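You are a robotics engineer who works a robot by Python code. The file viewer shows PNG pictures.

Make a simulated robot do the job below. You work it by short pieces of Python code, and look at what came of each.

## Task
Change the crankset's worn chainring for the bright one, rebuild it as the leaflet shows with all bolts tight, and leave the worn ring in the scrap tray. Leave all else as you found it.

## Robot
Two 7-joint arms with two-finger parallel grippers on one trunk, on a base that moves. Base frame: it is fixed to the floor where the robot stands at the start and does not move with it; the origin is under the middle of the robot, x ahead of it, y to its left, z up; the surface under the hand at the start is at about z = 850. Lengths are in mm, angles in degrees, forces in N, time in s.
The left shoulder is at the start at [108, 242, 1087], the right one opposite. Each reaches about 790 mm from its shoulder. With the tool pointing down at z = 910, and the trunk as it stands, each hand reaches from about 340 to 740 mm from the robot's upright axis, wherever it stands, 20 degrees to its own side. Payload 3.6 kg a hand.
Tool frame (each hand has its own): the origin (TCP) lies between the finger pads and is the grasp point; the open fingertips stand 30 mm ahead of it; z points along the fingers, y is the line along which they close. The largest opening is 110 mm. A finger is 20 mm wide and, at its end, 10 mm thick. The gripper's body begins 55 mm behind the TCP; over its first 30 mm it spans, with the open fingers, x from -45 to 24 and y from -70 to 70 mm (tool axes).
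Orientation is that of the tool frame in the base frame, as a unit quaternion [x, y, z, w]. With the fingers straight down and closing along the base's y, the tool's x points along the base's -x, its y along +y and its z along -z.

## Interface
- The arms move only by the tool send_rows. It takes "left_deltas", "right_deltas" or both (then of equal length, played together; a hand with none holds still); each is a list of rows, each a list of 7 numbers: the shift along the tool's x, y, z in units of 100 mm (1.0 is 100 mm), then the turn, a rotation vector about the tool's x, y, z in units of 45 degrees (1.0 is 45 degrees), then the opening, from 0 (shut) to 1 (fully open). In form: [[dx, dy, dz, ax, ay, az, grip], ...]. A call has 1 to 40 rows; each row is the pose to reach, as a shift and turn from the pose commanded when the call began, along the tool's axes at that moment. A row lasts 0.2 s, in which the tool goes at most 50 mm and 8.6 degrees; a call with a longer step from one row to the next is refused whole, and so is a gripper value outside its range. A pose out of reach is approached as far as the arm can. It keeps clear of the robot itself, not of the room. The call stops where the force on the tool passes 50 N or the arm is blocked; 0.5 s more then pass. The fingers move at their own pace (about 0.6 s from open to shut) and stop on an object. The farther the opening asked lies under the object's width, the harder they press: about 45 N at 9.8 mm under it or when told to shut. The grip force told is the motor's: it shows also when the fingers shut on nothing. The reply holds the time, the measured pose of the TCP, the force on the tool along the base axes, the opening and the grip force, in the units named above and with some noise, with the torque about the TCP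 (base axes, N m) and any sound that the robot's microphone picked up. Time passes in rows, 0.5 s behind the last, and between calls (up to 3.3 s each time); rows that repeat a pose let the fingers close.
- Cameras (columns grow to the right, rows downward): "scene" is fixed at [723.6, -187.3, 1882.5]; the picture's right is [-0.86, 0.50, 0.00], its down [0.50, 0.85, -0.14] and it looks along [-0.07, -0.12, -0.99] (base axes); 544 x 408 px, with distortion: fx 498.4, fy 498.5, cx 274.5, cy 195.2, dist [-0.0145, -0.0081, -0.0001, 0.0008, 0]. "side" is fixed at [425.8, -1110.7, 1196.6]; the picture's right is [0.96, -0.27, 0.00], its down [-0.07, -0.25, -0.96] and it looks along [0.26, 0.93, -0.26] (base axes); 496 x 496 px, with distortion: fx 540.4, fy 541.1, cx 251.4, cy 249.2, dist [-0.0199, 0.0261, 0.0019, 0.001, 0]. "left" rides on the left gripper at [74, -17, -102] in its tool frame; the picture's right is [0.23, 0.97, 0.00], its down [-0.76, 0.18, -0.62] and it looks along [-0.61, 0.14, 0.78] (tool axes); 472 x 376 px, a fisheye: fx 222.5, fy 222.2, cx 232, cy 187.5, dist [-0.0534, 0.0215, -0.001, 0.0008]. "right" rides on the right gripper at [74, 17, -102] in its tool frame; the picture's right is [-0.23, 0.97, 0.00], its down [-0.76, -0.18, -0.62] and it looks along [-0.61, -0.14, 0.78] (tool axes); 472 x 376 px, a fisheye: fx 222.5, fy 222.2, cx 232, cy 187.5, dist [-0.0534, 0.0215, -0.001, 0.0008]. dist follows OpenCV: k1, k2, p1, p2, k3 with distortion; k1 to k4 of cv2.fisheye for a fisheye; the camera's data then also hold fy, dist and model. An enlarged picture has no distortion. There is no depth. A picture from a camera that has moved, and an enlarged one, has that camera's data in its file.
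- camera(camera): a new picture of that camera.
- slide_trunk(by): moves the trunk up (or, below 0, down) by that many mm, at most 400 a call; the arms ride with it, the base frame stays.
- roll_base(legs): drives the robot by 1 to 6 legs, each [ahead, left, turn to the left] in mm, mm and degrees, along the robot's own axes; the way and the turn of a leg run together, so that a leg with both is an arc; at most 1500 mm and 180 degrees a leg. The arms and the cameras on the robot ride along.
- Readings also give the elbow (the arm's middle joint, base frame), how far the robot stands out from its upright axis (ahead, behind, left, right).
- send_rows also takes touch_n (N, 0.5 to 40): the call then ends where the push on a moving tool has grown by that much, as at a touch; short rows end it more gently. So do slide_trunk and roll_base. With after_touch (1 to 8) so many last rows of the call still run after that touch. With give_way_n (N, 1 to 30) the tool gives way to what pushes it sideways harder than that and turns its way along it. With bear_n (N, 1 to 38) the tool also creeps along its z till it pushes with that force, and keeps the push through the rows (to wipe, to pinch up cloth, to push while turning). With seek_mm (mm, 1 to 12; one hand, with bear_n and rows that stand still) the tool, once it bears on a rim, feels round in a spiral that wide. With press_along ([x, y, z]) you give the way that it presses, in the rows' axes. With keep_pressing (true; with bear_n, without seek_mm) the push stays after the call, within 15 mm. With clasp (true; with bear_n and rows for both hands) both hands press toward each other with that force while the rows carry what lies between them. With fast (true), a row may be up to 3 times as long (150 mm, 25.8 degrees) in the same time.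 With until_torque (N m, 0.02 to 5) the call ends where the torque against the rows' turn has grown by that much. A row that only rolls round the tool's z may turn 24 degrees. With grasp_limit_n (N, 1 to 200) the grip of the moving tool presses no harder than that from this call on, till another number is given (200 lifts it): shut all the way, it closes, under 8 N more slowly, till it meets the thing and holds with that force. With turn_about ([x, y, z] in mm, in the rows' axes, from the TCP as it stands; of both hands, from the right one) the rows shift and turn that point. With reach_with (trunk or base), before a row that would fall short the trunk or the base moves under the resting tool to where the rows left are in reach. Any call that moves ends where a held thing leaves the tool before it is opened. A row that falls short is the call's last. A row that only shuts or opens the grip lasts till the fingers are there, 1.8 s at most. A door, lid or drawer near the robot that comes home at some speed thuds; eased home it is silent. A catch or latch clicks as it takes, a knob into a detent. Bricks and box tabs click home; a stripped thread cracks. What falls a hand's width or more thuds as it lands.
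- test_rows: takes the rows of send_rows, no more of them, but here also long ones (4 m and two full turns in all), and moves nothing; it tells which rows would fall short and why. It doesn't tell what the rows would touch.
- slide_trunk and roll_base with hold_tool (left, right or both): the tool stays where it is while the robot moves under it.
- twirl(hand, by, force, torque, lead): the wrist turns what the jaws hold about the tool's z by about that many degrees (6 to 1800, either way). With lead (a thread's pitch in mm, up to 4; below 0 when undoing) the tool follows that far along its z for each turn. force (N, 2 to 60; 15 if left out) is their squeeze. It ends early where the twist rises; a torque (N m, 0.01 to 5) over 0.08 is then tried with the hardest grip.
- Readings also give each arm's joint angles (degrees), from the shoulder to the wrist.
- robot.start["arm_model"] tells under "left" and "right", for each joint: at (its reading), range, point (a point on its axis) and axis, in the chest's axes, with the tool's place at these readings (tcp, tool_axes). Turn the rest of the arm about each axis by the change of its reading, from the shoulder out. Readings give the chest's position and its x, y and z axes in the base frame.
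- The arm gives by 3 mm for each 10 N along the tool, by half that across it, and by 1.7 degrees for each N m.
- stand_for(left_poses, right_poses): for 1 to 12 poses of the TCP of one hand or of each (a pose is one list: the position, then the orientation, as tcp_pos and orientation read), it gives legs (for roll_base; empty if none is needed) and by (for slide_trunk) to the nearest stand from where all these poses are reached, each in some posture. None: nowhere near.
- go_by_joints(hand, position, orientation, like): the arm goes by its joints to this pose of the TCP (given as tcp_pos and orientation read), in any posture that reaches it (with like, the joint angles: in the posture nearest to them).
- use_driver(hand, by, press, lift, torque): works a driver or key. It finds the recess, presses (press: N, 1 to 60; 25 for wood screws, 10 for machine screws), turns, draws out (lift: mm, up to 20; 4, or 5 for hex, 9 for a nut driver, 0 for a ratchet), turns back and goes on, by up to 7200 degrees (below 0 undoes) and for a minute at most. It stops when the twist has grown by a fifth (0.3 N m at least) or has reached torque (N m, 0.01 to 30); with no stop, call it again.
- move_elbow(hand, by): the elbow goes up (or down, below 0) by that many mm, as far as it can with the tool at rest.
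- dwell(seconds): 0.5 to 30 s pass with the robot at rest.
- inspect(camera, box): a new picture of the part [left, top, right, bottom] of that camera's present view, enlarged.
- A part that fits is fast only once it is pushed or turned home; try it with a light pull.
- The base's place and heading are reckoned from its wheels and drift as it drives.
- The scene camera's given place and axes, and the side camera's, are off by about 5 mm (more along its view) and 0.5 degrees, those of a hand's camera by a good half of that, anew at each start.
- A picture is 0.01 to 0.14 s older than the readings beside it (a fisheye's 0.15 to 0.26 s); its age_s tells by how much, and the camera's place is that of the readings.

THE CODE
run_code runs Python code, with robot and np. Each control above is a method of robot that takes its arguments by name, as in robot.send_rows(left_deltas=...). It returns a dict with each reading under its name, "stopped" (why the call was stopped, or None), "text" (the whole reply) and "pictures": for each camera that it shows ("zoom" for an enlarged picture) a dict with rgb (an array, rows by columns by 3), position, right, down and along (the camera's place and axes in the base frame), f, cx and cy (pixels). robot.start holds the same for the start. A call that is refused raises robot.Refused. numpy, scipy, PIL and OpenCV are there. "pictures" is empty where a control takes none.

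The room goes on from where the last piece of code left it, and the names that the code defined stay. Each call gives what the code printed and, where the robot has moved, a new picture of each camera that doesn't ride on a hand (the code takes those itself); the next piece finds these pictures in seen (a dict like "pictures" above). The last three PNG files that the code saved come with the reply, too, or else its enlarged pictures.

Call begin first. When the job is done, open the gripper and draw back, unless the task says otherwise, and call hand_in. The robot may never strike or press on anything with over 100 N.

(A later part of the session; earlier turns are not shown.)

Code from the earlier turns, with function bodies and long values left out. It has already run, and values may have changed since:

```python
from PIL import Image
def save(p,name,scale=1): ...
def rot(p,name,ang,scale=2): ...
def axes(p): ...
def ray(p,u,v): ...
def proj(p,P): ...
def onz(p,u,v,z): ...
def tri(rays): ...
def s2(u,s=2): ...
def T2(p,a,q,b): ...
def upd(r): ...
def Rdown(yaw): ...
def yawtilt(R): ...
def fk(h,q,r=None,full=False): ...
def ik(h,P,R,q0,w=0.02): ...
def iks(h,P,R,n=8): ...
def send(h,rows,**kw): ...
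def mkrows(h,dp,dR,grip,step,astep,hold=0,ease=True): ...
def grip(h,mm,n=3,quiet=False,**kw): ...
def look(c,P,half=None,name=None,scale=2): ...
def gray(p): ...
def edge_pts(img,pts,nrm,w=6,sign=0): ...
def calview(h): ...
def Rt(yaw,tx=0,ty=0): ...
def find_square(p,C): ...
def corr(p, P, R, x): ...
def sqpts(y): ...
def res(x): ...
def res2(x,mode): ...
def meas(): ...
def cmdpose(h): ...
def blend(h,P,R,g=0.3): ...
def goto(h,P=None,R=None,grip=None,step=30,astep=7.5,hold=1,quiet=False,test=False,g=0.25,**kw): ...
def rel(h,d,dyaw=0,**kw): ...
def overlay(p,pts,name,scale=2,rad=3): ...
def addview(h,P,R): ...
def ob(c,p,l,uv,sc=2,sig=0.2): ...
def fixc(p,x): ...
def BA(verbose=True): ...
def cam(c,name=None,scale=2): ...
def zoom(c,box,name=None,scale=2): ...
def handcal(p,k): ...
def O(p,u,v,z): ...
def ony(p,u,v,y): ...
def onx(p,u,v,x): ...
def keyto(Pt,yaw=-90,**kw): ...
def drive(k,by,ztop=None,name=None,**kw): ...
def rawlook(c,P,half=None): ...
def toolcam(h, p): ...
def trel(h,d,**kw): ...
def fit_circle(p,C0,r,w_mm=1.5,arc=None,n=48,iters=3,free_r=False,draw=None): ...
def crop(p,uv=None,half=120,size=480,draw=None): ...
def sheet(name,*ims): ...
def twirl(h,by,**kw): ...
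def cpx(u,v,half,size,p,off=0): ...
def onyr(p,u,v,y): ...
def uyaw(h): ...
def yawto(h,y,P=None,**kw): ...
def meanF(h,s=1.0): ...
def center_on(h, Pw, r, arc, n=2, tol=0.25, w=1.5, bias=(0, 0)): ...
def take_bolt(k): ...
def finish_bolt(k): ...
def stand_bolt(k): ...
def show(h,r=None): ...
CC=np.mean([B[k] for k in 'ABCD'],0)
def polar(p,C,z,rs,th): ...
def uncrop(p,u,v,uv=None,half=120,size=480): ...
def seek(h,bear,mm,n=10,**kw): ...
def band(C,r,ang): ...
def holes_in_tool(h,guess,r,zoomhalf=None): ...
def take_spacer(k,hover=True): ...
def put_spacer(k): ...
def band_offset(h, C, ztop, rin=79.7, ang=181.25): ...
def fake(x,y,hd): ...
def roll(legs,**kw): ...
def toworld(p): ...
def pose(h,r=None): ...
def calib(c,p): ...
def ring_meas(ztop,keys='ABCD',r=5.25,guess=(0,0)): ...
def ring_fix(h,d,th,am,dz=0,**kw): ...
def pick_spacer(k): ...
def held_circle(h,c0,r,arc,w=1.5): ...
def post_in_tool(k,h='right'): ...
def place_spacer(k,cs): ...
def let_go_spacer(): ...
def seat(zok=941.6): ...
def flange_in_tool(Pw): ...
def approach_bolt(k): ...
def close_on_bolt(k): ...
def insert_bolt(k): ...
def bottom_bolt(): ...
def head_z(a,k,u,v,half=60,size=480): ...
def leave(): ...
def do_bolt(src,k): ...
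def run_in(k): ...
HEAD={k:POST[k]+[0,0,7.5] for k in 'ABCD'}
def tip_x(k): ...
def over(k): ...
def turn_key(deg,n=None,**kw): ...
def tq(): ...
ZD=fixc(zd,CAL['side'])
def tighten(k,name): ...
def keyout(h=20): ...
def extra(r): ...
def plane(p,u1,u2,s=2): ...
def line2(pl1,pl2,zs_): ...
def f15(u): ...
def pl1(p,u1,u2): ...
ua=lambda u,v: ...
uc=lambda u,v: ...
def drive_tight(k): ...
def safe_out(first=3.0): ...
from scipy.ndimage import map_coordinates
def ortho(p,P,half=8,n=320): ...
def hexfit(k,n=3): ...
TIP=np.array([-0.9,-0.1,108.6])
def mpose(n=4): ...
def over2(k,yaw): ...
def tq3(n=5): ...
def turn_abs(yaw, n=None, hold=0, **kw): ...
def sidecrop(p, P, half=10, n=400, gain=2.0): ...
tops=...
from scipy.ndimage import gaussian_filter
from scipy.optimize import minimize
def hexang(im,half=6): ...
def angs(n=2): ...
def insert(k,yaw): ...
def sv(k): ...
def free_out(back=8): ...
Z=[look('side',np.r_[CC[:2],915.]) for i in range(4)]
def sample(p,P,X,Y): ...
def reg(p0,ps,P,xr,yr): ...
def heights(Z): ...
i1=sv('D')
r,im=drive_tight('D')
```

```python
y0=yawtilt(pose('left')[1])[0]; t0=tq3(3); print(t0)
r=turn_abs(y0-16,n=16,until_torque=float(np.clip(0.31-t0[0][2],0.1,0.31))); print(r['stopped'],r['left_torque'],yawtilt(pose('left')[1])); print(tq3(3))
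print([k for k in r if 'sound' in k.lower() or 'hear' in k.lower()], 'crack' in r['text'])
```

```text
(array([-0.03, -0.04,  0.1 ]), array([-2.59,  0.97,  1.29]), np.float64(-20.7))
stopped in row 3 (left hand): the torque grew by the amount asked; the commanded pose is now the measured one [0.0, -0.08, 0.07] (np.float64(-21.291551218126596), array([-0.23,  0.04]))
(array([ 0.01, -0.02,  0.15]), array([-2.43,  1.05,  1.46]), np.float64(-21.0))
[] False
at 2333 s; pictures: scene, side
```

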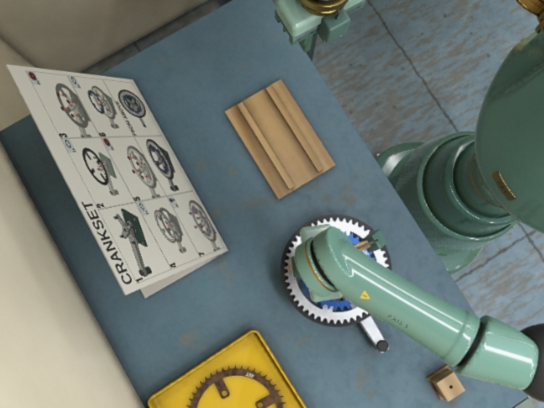

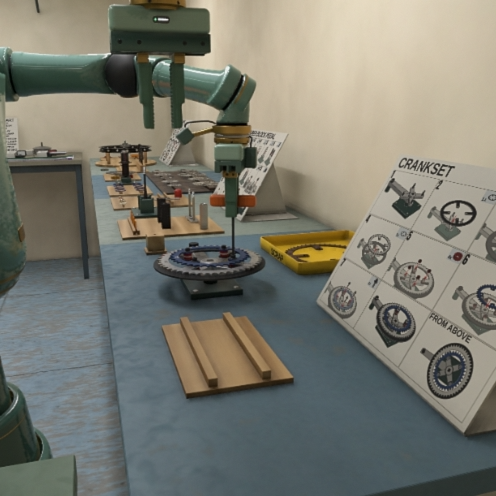

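```python
y0=yawtilt(pose('left')[1])[0]
r=turn_abs(y0-10,n=10,until_torque=0.3); print(r['stopped'],r['left_torque'],yawtilt(pose('left')[1]),'crack' in r['text']); print(tq3(3))
ok=free_out(16); print(ok)
if ok:
    sheet('o.png',over2('A',-92))
```

```text
None [-0.09, -0.06, 0.09] (np.float64(-31.05197012503159), array([-0.11,  0.03])) False
(array([-0.02, -0.05, -0.16]), array([-2.19,  0.94, -1.66]), np.float64(-31.6))
  back to (array([-0.01, -0.01, -0.12]), array([-2.45,  0.75, -1.91]), np.float64(-15.4))
back flank
(array([ 0.02,  0.03, -0.22]), array([-2.38, -1.09, -1.6 ]), np.float64(-20.7))
False
at 2342 s; pictures: scene, side
```

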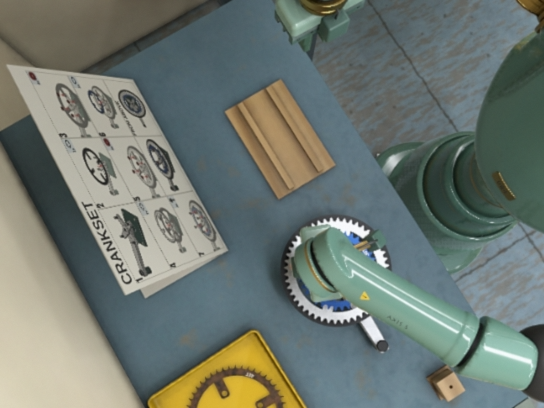

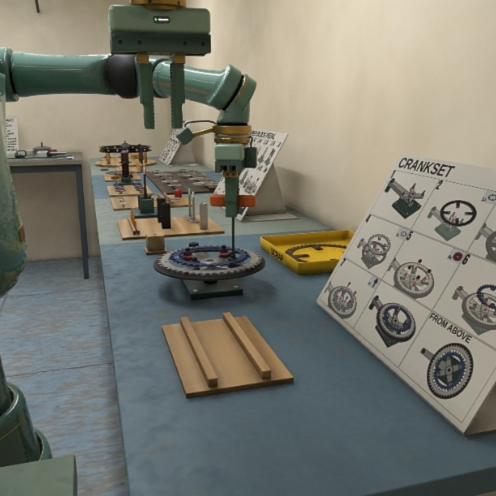

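```python
for y in (-26,-31,-36,-41):
    r=turn_abs(y,n=5); t=tq3(3); p,R=pose('left'); print(y,'now',r['left_torque'][2],'later',t,p+R.apply(TIP)-HEAD['D'])
    if abs(t[0][2])<0.03 and y<-30: break
sheet('o.png',sv('D'))
```

```text
-26 now -0.1 later (array([ 0.08,  0.01, -0.15]), array([-1.22, -0.06, -1.51]), np.float64(-25.9)) [-0.92  0.9  -4.2 ]
-31 now -0.02 later (array([0.04, 0.07, 0.  ]), array([-0.61,  0.11, -1.38]), np.float64(-30.7)) [-2.06 -0.18 -2.8 ]
at 2348 s; pictures: scene, side, o.png
```

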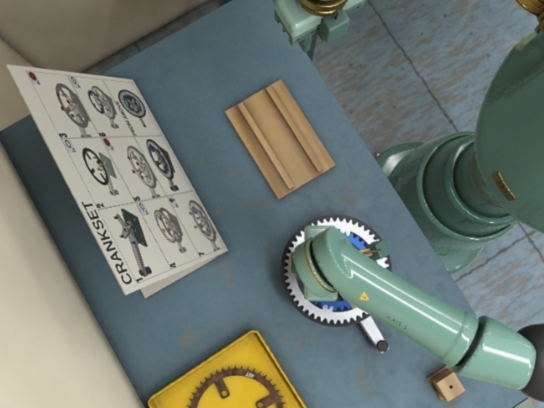

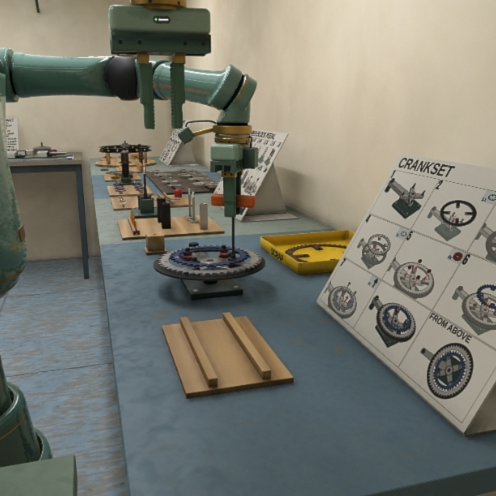

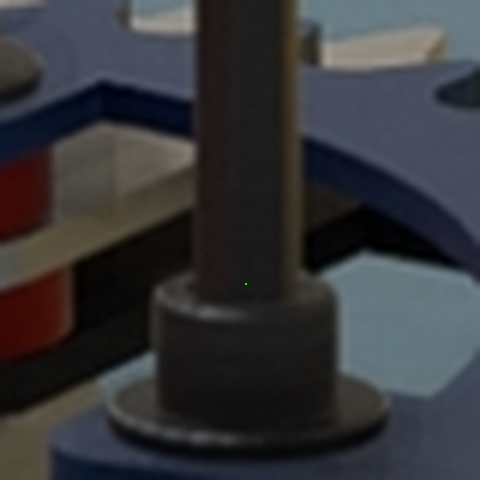

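```python
r=turn_abs(-38,n=4,hold=4,bear_n=8); print(tq3(2)); p,R=pose('left'); print(p+R.apply(TIP)-HEAD['D'])
r=turn_abs(-76,n=38,until_torque=0.3); print(r['stopped'],r['left_torque'],yawtilt(pose('left')[1]),'crack' in r['text'])
print(tq3(3))
```

```text
(array([0.06, 0.09, 0.04]), array([-1.  ,  0.86,  8.48]), np.float64(-38.1))
[-2.24 -0.05 -3.  ]
stopped in row 20 (left hand): the torque grew by the amount asked; the commanded pose is now the measured one [-0.04, 0.02, 0.1] (np.float64(-56.662375710757274), array([-0.36,  0.06])) False
(array([-0.02,  0.06,  0.15]), array([-1.07,  0.81,  1.34]), np.float64(-56.6))
at 2357 s; pictures: scene, side
```

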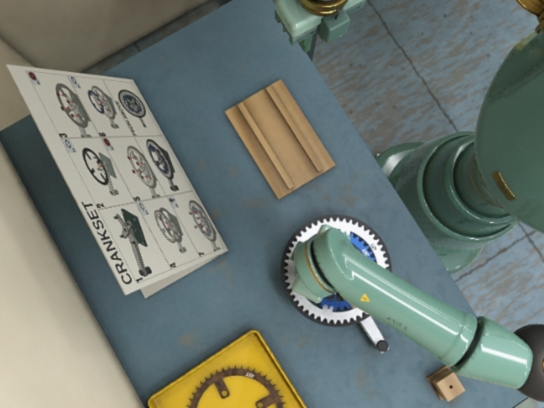

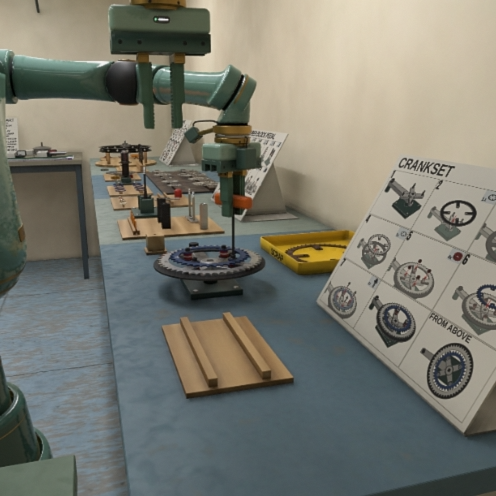

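```python
ok=free_out(15); print(ok)
def survey():
    yawto('left',-90); keyto(HEAD['B']+[0,0,40],-90,step=20,quiet=True); keyto(HEAD['B']+[-20,110,40],-90,step=20,hold=2,quiet=True); o=angs()
    heights([look('side',np.r_[CC[:2],915.]) for i in range(2)])
    Image.fromarray(tops(2)).save('o.png'); return o
if ok: _=survey()
```

```text
back to (array([-0.06,  0.1 , -0.01]), array([-1.1 , -0.52,  1.06]), np.float64(-41.9))
L t=2363 p=[ 654.18 -156.63 1036.6 ] yaw=-41.78 tilt=[-0.25 -0.02] F=[-0.1 -0.1 -0.7] T=[ 0.    0.   -0.02] gap=17.2 gf=44.2 j=[95, -5, -96, 56, 125, -102, 51]
True
L t=2367 p=[ 653.28 -157.73 1051.5 ] yaw=-89.71 tilt=[0. 0.] F=[-0.1 -0.2 -0.5] T=[ 0.02 -0.02  0.  ] gap=17.2 gf=44.4 j=[92, -5, -88, 57, 122, -110, 8]
{'A': (np.float64(26.1), np.float64(-39.3)), 'B': (np.float64(49.6), np.float64(-34.0)), 'C': (np.float64(44.9), np.float64(-25.9)), 'D': (np.float64(19.0), np.float64(-30.6))}
hub (array([-0.21,  0.08,  0.96]), np.float64(0.001))
pedal (array([-0.02,  0.05,  0.93]), np.float64(0.0))
A top (array([-0.12,  0.1 ,  0.92]), np.float64(0.001)) flange (array([-0.04,  0.07,  0.98]), np.float64(0.0))
B top (array([0.14, 0.19, 0.94]), np.float64(0.001)) flange (array([0.11, 0.16, 0.97]), np.float64(0.001))
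C top (array([-0.1 ,  0.13,  0.92]), np.float64(0.0)) flange (array([-0.03,  0.15,  0.97]), np.float64(0.0))
D top (array([-0.18,  0.12,  0.97]), np.float64(0.001)) flange (array([0.04, 0.16, 0.96]), np.float64(0.001))
at 2371 s; pictures: scene, side, o.png
```

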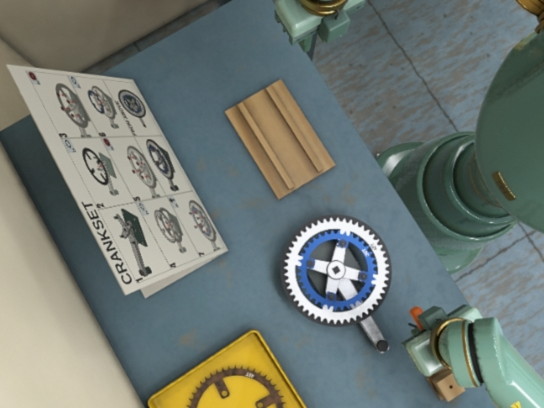

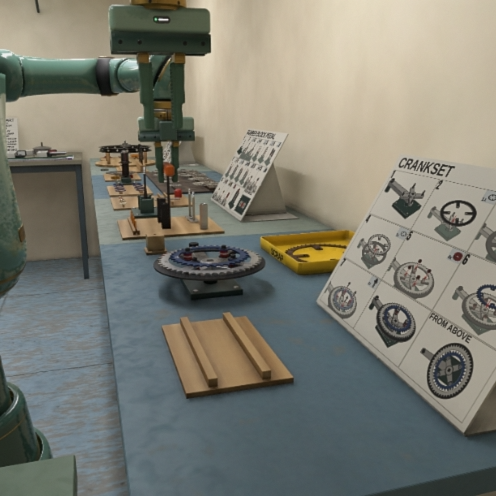

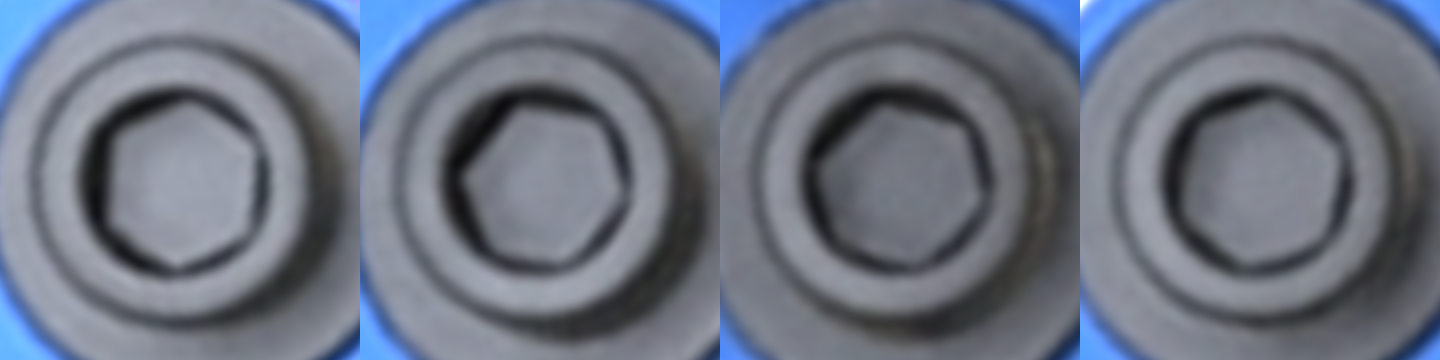

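```python
keyto(HEAD['B']+[0,0,35],-60,quiet=True,step=20)
i0=over2('A',-34)
r=rel('left',[0,0,-2],step=0.6,touch_n=3,hold=0)
sheet('o.png',i0,sv('A'))
```

```text
tip-head [-0.07 -0.31  2.9 ] (np.float64(-34.026307907133486), array([0.07, 0.22]))
L t=2380 p=[ 579.36 -161.57 1034.5 ] yaw=-34.03 tilt=[0.07 0.22] F=[ 1.1  0.5 -0.5] T=[0.   0.02 0.  ] gap=17.2 gf=44.6 j=[100, 0, -102, 80, 125, -95, 73]
at 2380 s; pictures: scene, side, o.png
```

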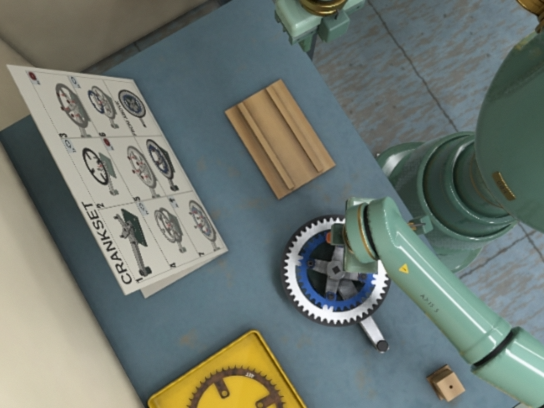

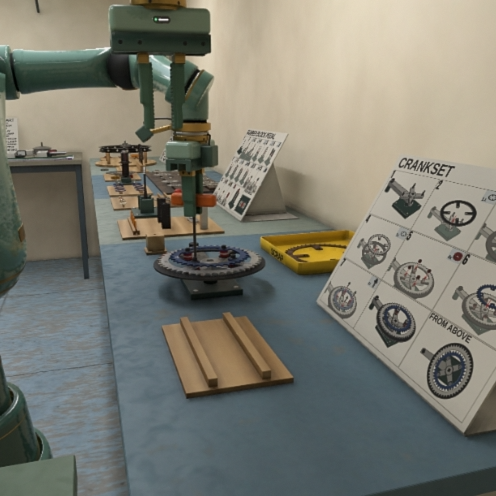

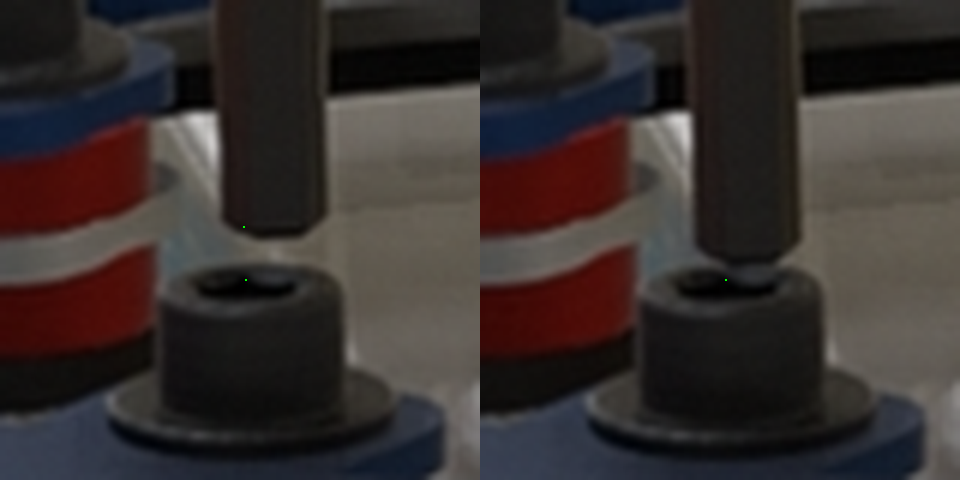

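```python
rel('left',[-1.3,0.3,0],step=0.5,hold=2,quiet=True); i0=sv('A')
r=seek('left',6,2)
p,R=mpose(3); print(p+R.apply(TIP)-HEAD['A'],tq3(2))
sheet('o.png',i0,sv('A'))
```

```text
>> the left tool went since the first touch: [1.1, 0.9, -0.1]
L t=2399 p=[ 579.17 -160.07 1029.3 ] yaw=-34.75 tilt=[-0.07 -0.22] F=[-1.6 -0.7  5.8] T=[-0.1   0.09  0.02] gap=17.2 gf=44.8 j=[99, 0, -102, 80, 124, -94, 72]
[-1.38 -0.73 -3.1 ] (array([-0.07,  0.09,  0.04]), array([-1.23, -0.53,  5.75]), np.float64(-34.9))
at 2402 s; pictures: scene, side, o.png
```

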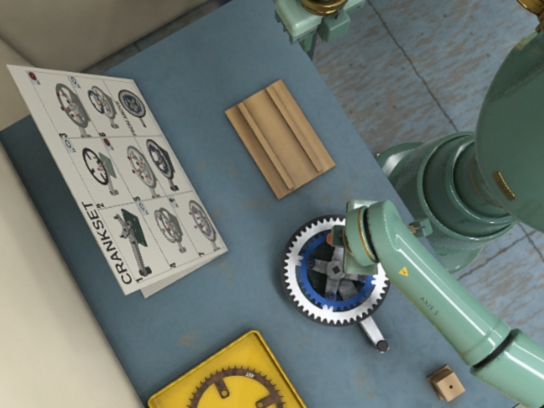

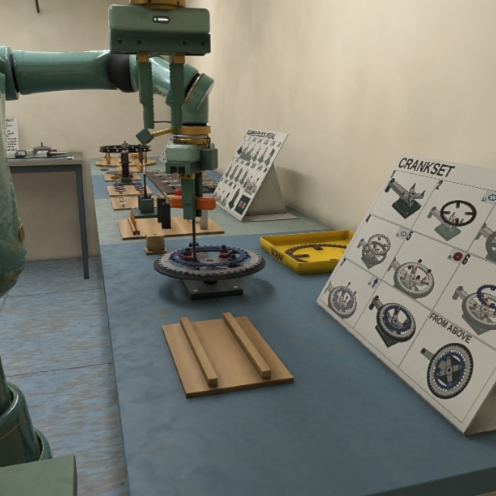

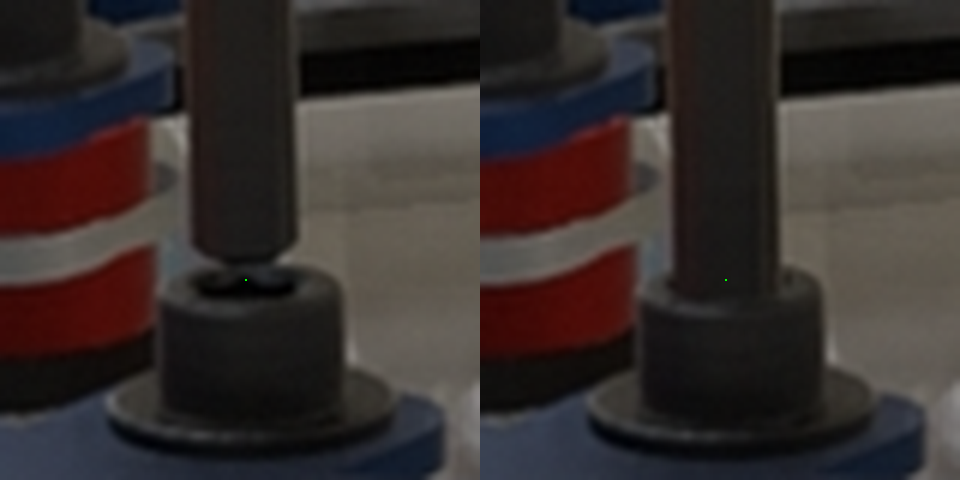

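```python
for y in (-74,-114):
    r=turn_abs(y,n=39,until_torque=0.3); print(r['stopped'],r['left_torque'],yawtilt(pose('left')[1]),'crack' in r['text'])
    t=tq3(3); print(t)
    if r['stopped'] or abs(t[0][2])>0.1: break
```

```text
None [0.07, 0.08, 0.18] (np.float64(-72.38109939425166), array([-0.02,  0.16])) False
(array([0.01, 0.04, 0.15]), array([-0.4 ,  1.33,  6.45]), np.float64(-72.8))
at 2413 s; pictures: scene, side
```

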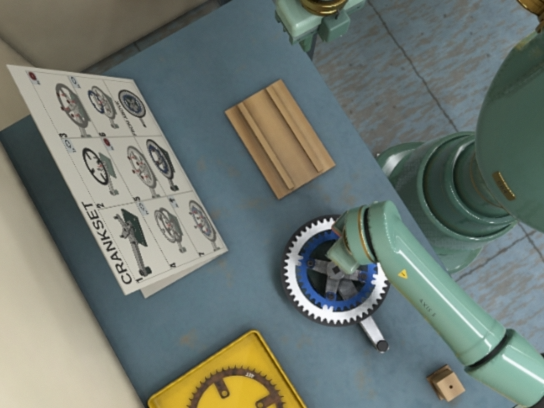

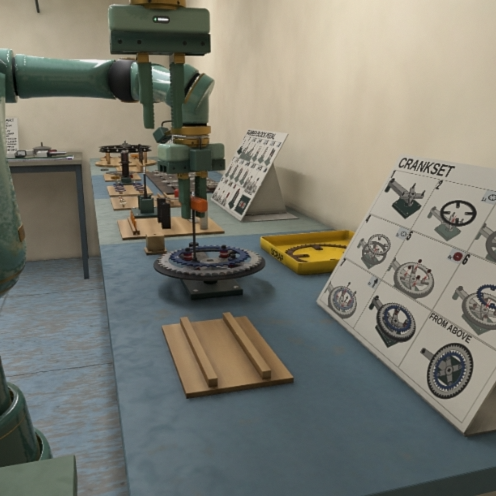

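```python
r=turn_abs(-103,n=30,until_torque=0.19); print(r['stopped'],r['left_torque'],yawtilt(pose('left')[1]),'crack' in r['text'])
t=tq3(3); print(t)
```

```text
None [0.07, 0.0, 0.26] (np.float64(-102.54012629523855), array([0.18, 0.14])) False
(array([0.02, 0.03, 0.2 ]), array([ 1.51, -0.36,  5.99]), np.float64(-102.5))
at 2423 s; pictures: scene, side
```

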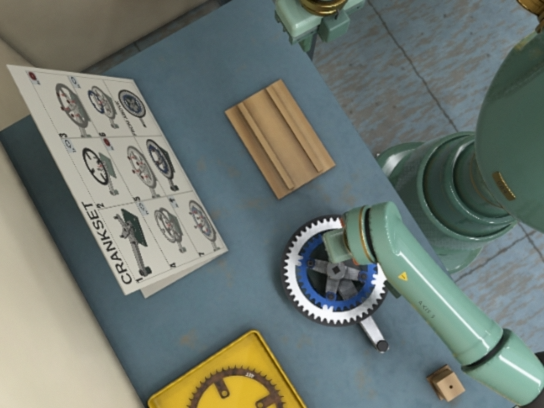

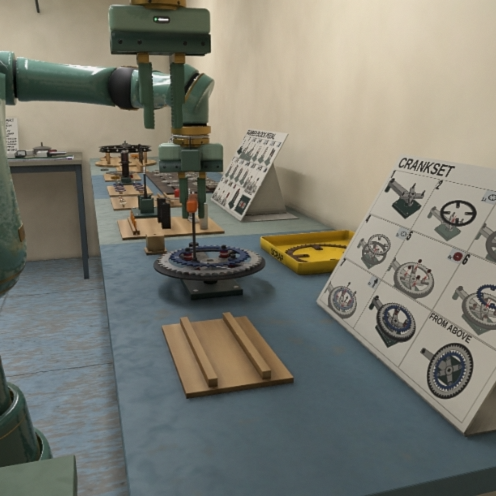

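```python
r=turn_abs(-114,n=12,until_torque=0.15); print(r['stopped'],r['left_torque'],yawtilt(pose('left')[1]),'crack' in r['text'])
t=tq3(3); print(t)
if t[0][2]>0.08:
    ok=free_out(15); print(ok)
    if ok: _=survey()
```

```text
None [-0.06, 0.02, 0.26] (np.float64(-114.28177098276473), array([0.19, 0.12])) False
(array([0.08, 0.12, 0.24]), array([-0.45,  0.96,  6.31]), np.float64(-114.4))
  back to (array([0.11, 0.02, 0.01]), array([-0.27,  1.08,  6.26]), np.float64(-99.9))
L t=2434 p=[ 580.27 -158.77 1034.2 ] yaw=-99.86 tilt=[0.09 0.07] F=[-0.3  0.  -0.5] T=[-0.01  0.01 -0.03] gap=17.2 gf=44.7 j=[92, 2, -92, 80, 121, -106, 13]
True
L t=2437 p=[ 581.17 -158.68 1047.3 ] yaw=-90.04 tilt=[0.08 0.08] F=[ 0.2 -0.7 -0.3] T=[0. 0. 0.] gap=17.2 gf=43.7 j=[95, 1, -93, 80, 124, -105, 22]
{'A': (np.float64(26.4), np.float64(-39.1)), 'B': (np.float64(50.0), np.float64(-34.2)), 'C': (np.float64(44.9), np.float64(-26.0)), 'D': (np.float64(19.0), np.float64(-30.3))}
hub (array([-0.1 ,  0.17,  0.94]), np.float64(0.0))
pedal (array([-0.02,  0.05,  0.93]), np.float64(0.0))
A top (array([-0.1 ,  0.12,  0.92]), np.float64(0.001)) flange (array([0.11, 0.12, 0.98]), np.float64(0.001))
B top (array([0.16, 0.21, 0.94]), np.float64(0.001)) flange (array([0.1 , 0.18, 0.97]), np.float64(0.0))
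C top (array([-0.14,  0.11,  0.92]), np.float64(0.001)) flange (array([-0.06,  0.13,  0.97]), np.float64(0.002))
D top (array([-0.18,  0.14,  0.97]), np.float64(0.001)) flange (array([-0.05,  0.16,  0.96]), np.float64(0.001))
at 2441 s; pictures: scene, side, o.png
```

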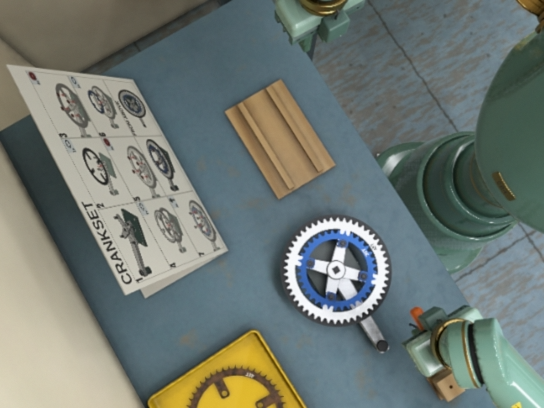

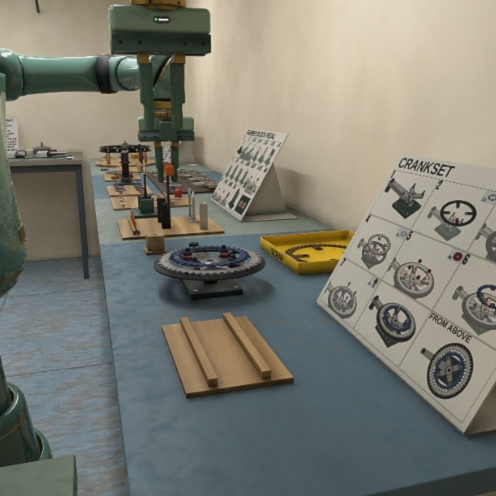

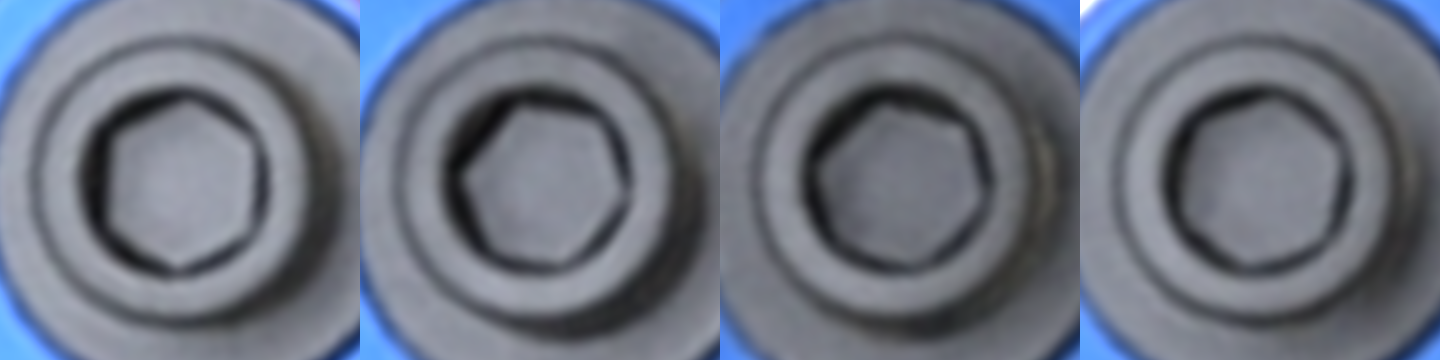

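```python
Z2=[look('side',np.r_[CC[:2],915.]) for i in range(4)]
for k in 'ABCD':
    print(k,'top',reg(Z[0],Z2[:2],HEAD[k],(-4,4),(-2.5,2.8))[0],'flange',reg(Z[0],Z2[:2],HEAD[k],(-5,5),(6,8.3))[0],'flangeL',reg(Z[0],Z2[:2],HEAD[k],(-8.5,-5),(3,7))[0],'flangeR',reg(Z[0],Z2[:2],HEAD[k],(5,8.5),(3,7))[0],'blue',reg(Z[0],Z2[:2],HEAD[k],(-10,10),(9.5,18))[0])
print('hub',reg(Z[0],Z2[:2],np.r_[CC[:2],899.],(-10,10),(-6,6))[0],'pedal',reg(Z[0],Z2[:2],HEAD['B'],(6,20),(-12,-5))[0])
rows=[]
for k in 'AD':
    P=HEAD[k]+[0,0,-5]
    a0=np.mean([sidecrop(z,P,half=10,n=480) for z in Z],0); a1=np.mean([sidecrop(z,P,half=10,n=480) for z in Z2],0)
    rows.append(np.hstack([a0,a1,np.clip(128+2*(a1-a0),0,255)]))
Image.fromarray(np.vstack(rows).astype('uint8')).save('o.png')
```

```text
A top [-0.02  0.07  0.99] flange [0.01 0.07 0.98] flangeL [-0.01  0.1   0.98] flangeR [0.01 0.07 0.99] blue [0.11 0.17 0.99]
B top [ 0.01 -0.01  1.  ] flange [-0.   -0.01  1.  ] flangeL [ 0.   -0.02  0.98] flangeR [0.01 0.01 0.99] blue [0.16 0.   0.99]
C top [-0.01  0.02  1.  ] flange [-0.03  0.02  0.99] flangeL [0.04 0.05 0.99] flangeR [0.   0.05 0.99] blue [0.2  0.04 0.98]
D top [0.09 0.22 0.97] flange [-0.08  0.22  0.98] flangeL [-0.04  0.08  0.99] flangeR [-0.01  0.2   0.99] blue [0.14 0.23 0.99]
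hub [0.1  0.12 0.95] pedal [-0.01  0.    1.  ]
at 2441 s; pictures: o.png
```

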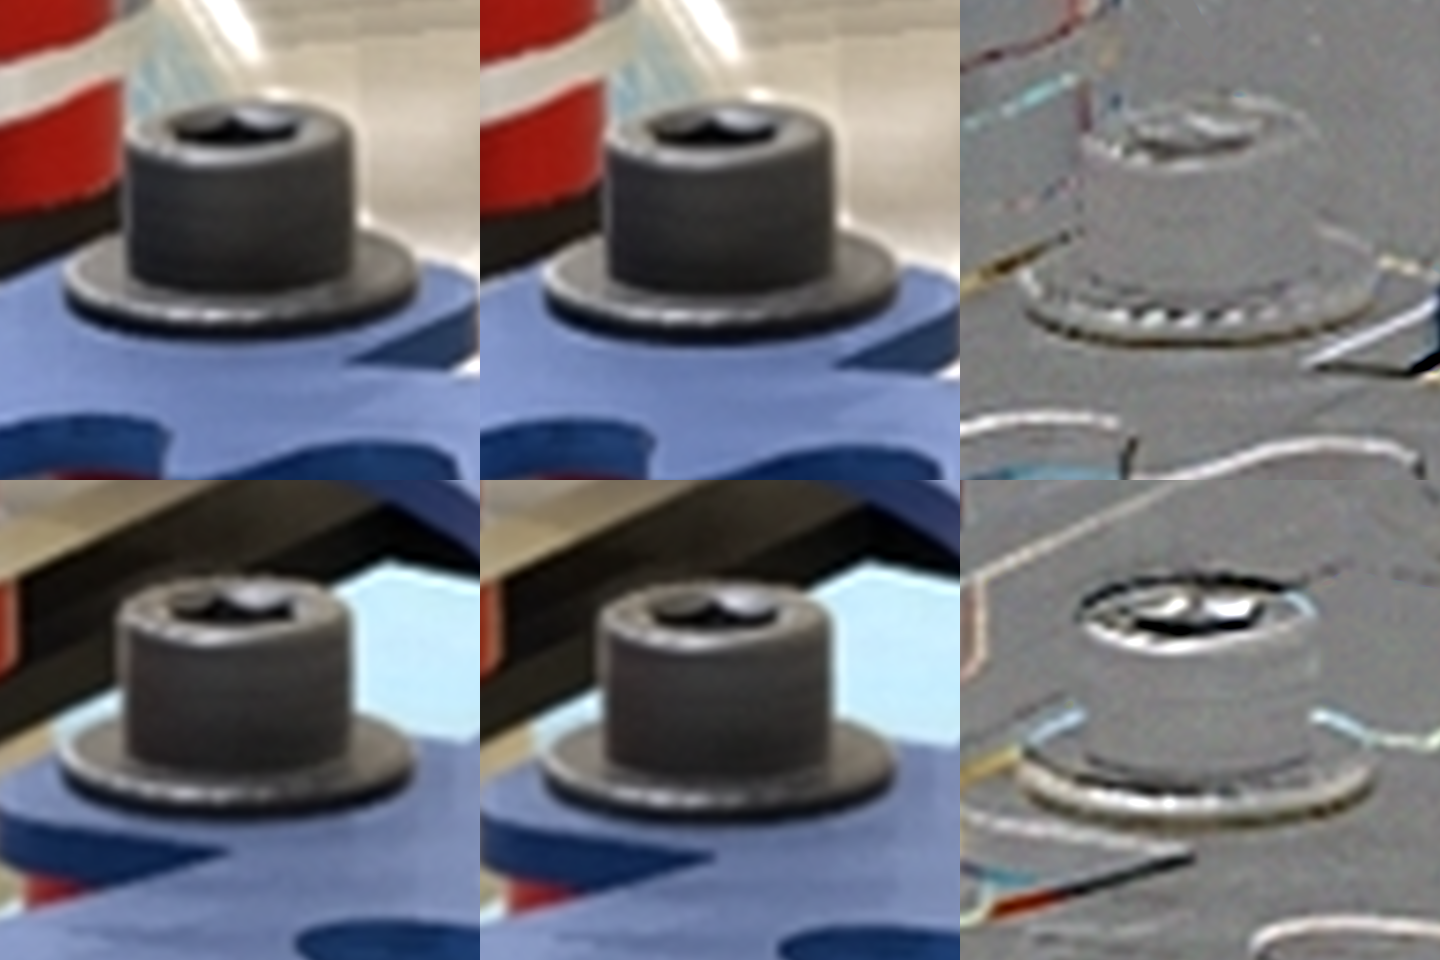

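```python
def enter(k,yaw,off=(0,0)):
    H=HEAD[k]+[off[0],off[1],0]
    keyto(H+[0,0,25],yaw,hold=2,quiet=True,step=20); keyto(H+[0,0,10],yaw,hold=2,quiet=True); keyto(H+[0,0,3],yaw,hold=2,quiet=True)
    i0=sv(k)
    r=seek('left',6,2)
    p,R=mpose(3); d=p+R.apply(TIP)-HEAD[k]; print(d,tq3(2))
    sheet('o.png',i0,sv(k)); return d
keyto(HEAD['B']+[0,0,35],-60,quiet=True,step=20)
d=enter('D',-41,(-1.0,0))
```

```text
>> the left tool went since the first touch: [1.0, -0.7, 0.0]
L t=2464 p=[ 653.67 -158.83 1028.7 ] yaw=-40.95 tilt=[-0.42  0.52] F=[-0.9  1.8  5.9] T=[0.19 0.12 0.01] gap=17.2 gf=45.0 j=[94, -7, -97, 55, 125, -102, 51]
[-0.89  0.35 -3.7 ] (array([ 0.17,  0.15, -0.02]), array([-1.35,  1.84,  5.72]), np.float64(-40.9))
at 2466 s; pictures: scene, side, o.png
```

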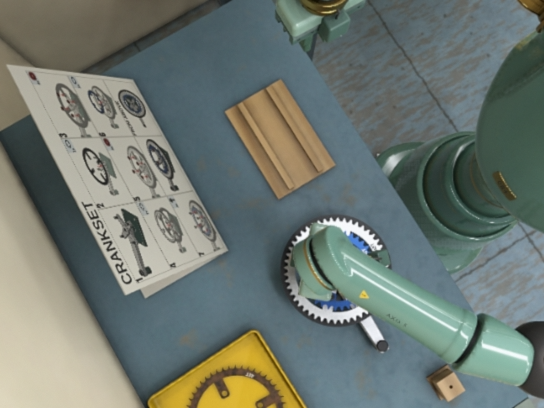

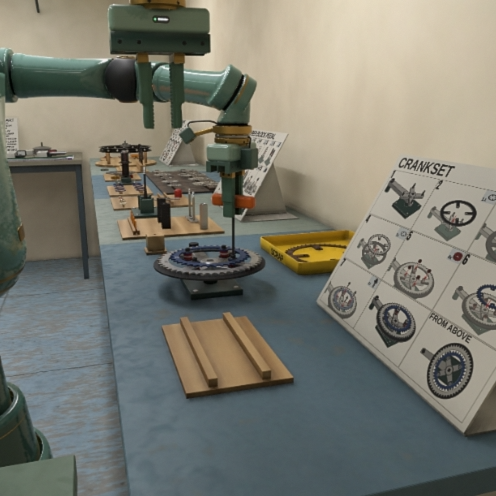

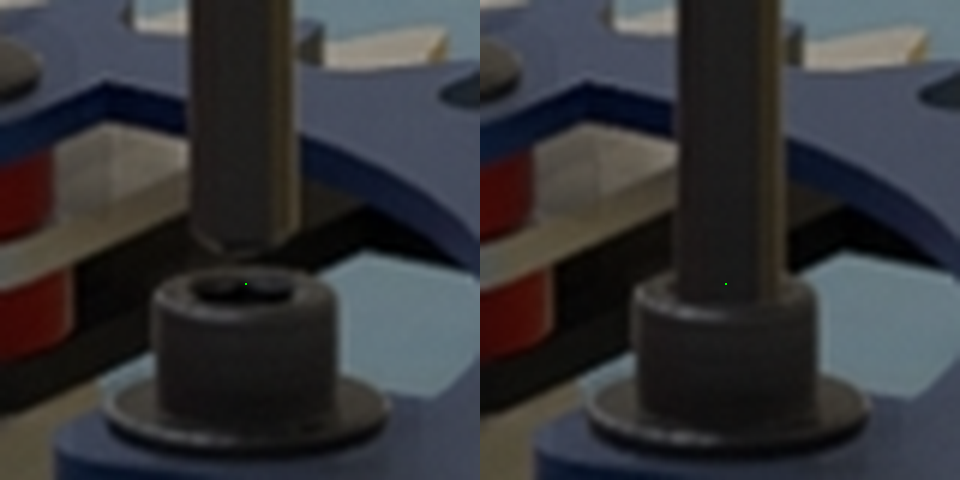

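```python
def nip(y0,lim=0.38,total=44):
    t=tq3(2); F=t[1]
    if np.hypot(F[0],F[1])>1.2: rel('left',[0.4*F[0],0.4*F[1],0],step=0.4,quiet=True); t=tq3(2)
    print('start',t)
    r=turn_abs(y0-12,n=6)
    t=tq3(2); print(t)
    r=turn_abs(y0-total,n=total-12,until_torque=float(lim-max(t[0][2],0))); print(r['stopped'],r['left_torque'],yawtilt(pose('left')[1]),'crack' in r['text'])
    t=tq3(3); print(t); return t
t=nip(-41)
```

```text
start (array([0.12, 0.07, 0.  ]), array([-0.84,  1.44,  3.6 ]), np.float64(-41.1))
(array([ 0.15, -0.04,  0.06]), array([-0.06,  1.61,  6.65]), np.float64(-52.8))
stopped in row 9 (left hand): the torque grew by the amount asked; the commanded pose is now the measured one [0.02, 0.04, 0.16] (np.float64(-59.69035879921596), array([-0.41, -0.03])) False
(array([-0.06,  0.04,  0.21]), array([-1.11,  1.64,  1.23]), np.float64(-59.5))
at 2477 s; pictures: scene, side
```

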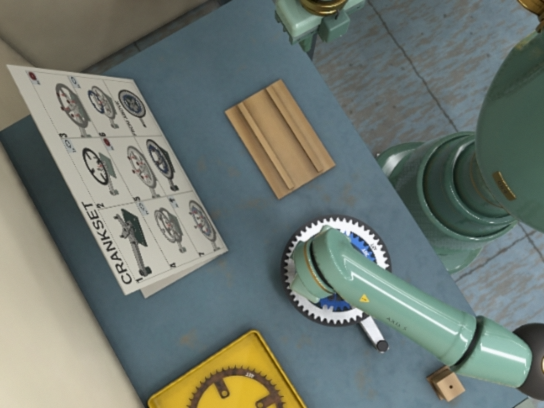

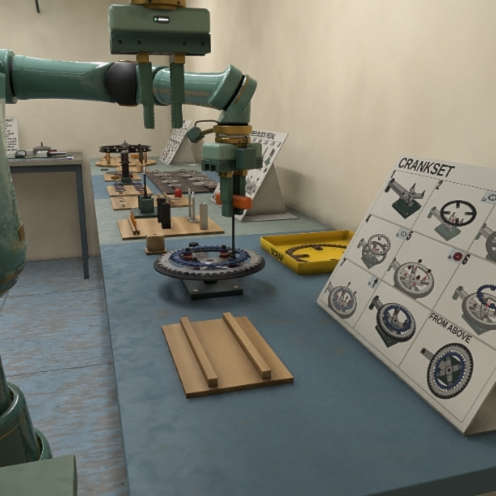

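```python
ok=free_out(15); print(ok)
if ok: d=enter('C',-75,(-0.7,0))
```

```text
back to (array([0.03, 0.07, 0.  ]), array([-0.54,  0.13,  1.32]), np.float64(-44.7))
L t=2482 p=[ 655.18 -158.03 1035.9 ] yaw=-44.72 tilt=[-0.55 -0.14] F=[-0.1 -0.6 -0.9] T=[-0.04 -0.01  0.01] gap=17.2 gf=44.8 j=[94, -6, -95, 55, 125, -103, 48]
True
   >> the left tool went since the first touch: [0.5, -0.7, 0.0]
L t=2506 p=[ 652.23  -85.12 1029.2 ] yaw=-76.30 tilt=[0.26 0.52] F=[-0.9  3.4  7. ] T=[0.36 0.02 0.03] gap=17.2 gf=44.3 j=[90, 8, -90, 71, 120, -107, 21]
[-0.43  0.1  -3.2 ] (array([ 0.36,  0.04, -0.01]), array([-0.67,  3.46,  5.9 ]), np.float64(-76.3))
at 2508 s; pictures: scene, side, o.png
```

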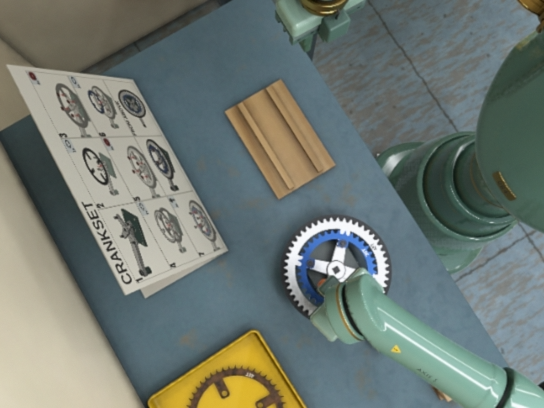

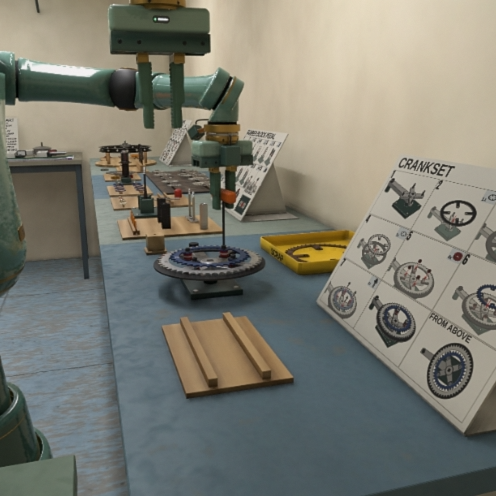

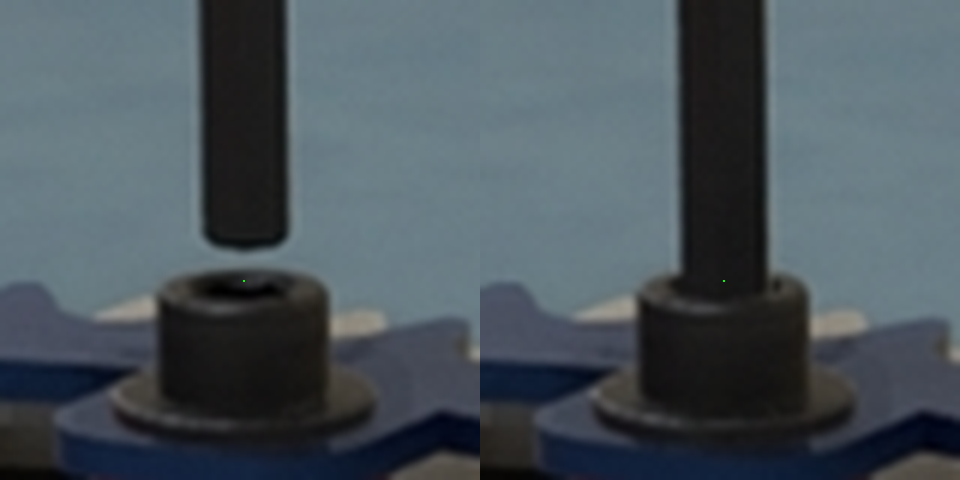

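```python
rel('left',[-0.2,1.3,0],step=0.4,quiet=True)
t=nip(-75)
```

```text
start (array([ 0.01, -0.03, -0.01]), array([-0.34,  0.02,  5.42]), np.float64(-75.2))
(array([0.09, 0.07, 0.  ]), array([-0.84,  0.8 ,  6.56]), np.float64(-86.7))
None [0.02, 0.19, 0.28] (np.float64(-118.35103145724437), array([-0.1 , -0.06])) False
(array([-0.02,  0.14,  0.23]), array([0.3 , 2.05, 6.19]), np.float64(-118.6))
at 2525 s; pictures: scene, side
```

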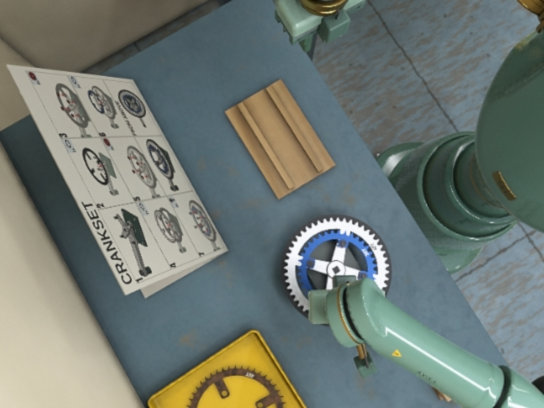

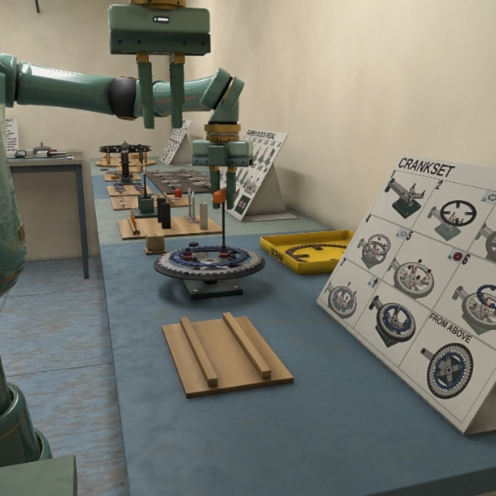

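```python
r=turn_abs(-143,n=25,until_torque=0.15); print(r['stopped'],r['left_torque'],yawtilt(pose('left')[1]),'crack' in r['text'])
t=tq3(3); print(t)
print([l for l in r['text'].split('\n') if 'sound' in l.lower() or 'hear' in l.lower() or 'micro' in l.lower()])
```

```text
stopped in row 16 (left hand): the torque grew by the amount asked; the commanded pose is now the measured one [-0.11, 0.04, 0.16] (np.float64(-133.0659354488444), array([-0.06, -0.15])) False
(array([-0.08,  0.07,  0.2 ]), array([-0.7 ,  1.63,  1.46]), np.float64(-132.9))
[]
at 2533 s; pictures: scene, side
```

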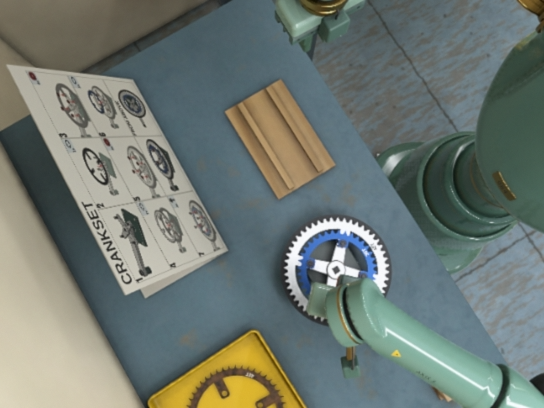

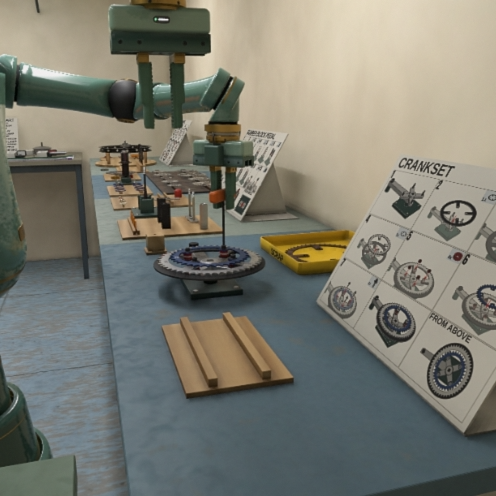

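```python
ok=free_out(15); print(ok)
if ok:
    yawto('left',-75); d=enter('A',-34,(-1.2,0))
```

```text
back to (array([0.03, 0.07, 0.01]), array([-0.78,  0.44,  1.24]), np.float64(-118.2))
L t=2538 p=[ 654.33  -84.33 1036.8 ] yaw=-118.19 tilt=[-0.06  0.1 ] F=[ 0.6  0.5 -0.2] T=[0.01 0.   0.  ] gap=17.2 gf=43.9 j=[87, 8, -83, 71, 118, -114, -19]
True
L t=2542 p=[ 654.03  -84.23 1050.1 ] yaw=-75.25 tilt=[-0.05 -0.25] F=[ 0.4  1.1 -0.3] T=[-0.03 -0.01  0.02] gap=17.2 gf=44.0 j=[93, 9, -90, 72, 123, -108, 22]
   >> the left tool went since the first touch: [0.4, 0.1, 0.0]
L t=2563 p=[ 580.28 -157.87 1028.7 ] yaw=-35.22 tilt=[ 0.04 -0.25] F=[-1.6 -0.9  7.6] T=[-0.03  0.05  0.01] gap=17.2 gf=44.7 j=[98, 1, -100, 80, 123, -96, 72]
[ 0.02  1.38 -3.7 ] (array([-0.08,  0.07, -0.02]), array([-0.95, -0.56,  7.45]), np.float64(-35.2))
at 2565 s; pictures: scene, side, o.png
```

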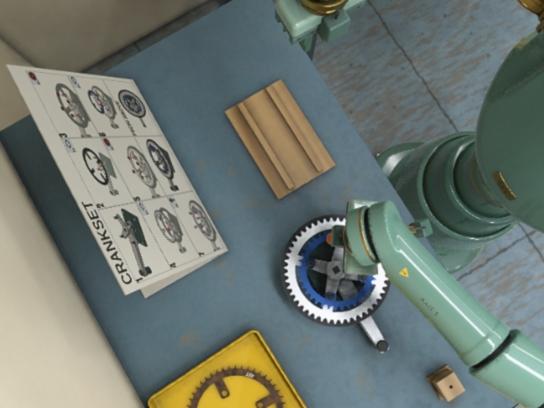

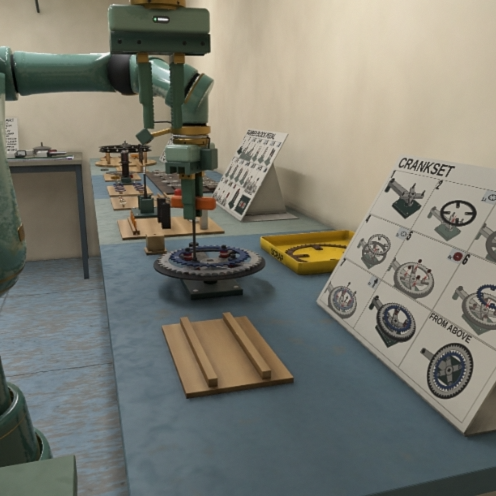

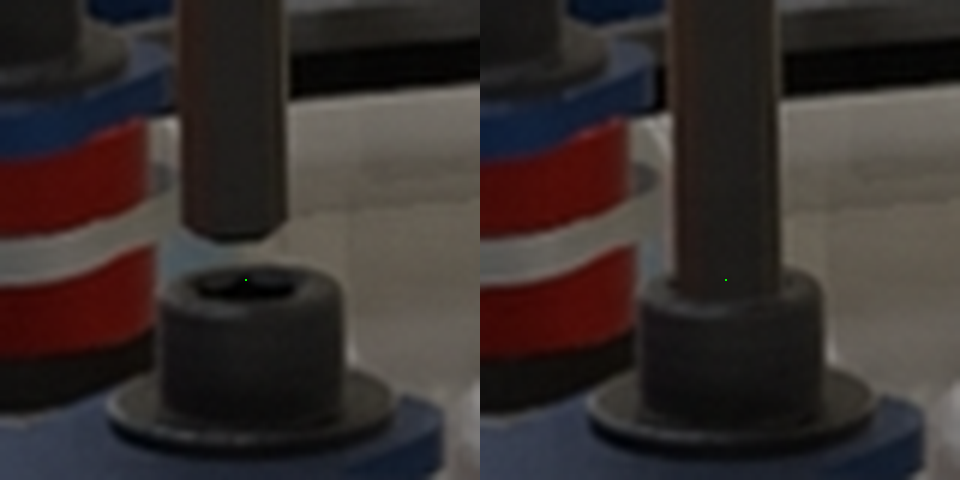

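```python
t=nip(-34,total=48)
```

```text
start (array([-0.06,  0.07,  0.02]), array([-0.85, -0.53,  7.58]), np.float64(-35.2))
(array([-0.01,  0.09,  0.01]), array([-1.12,  0.32,  5.72]), np.float64(-44.5))
stopped in row 36 (left hand): the torque grew by the amount asked; the commanded pose is now the measured one [0.06, 0.09, 0.07] (np.float64(-81.60203255592056), array([ 0.2 , -0.47])) False
(array([0.15, 0.08, 0.12]), array([-0.87, -1.36,  1.26]), np.float64(-81.4))
at 2583 s; pictures: scene, side
```

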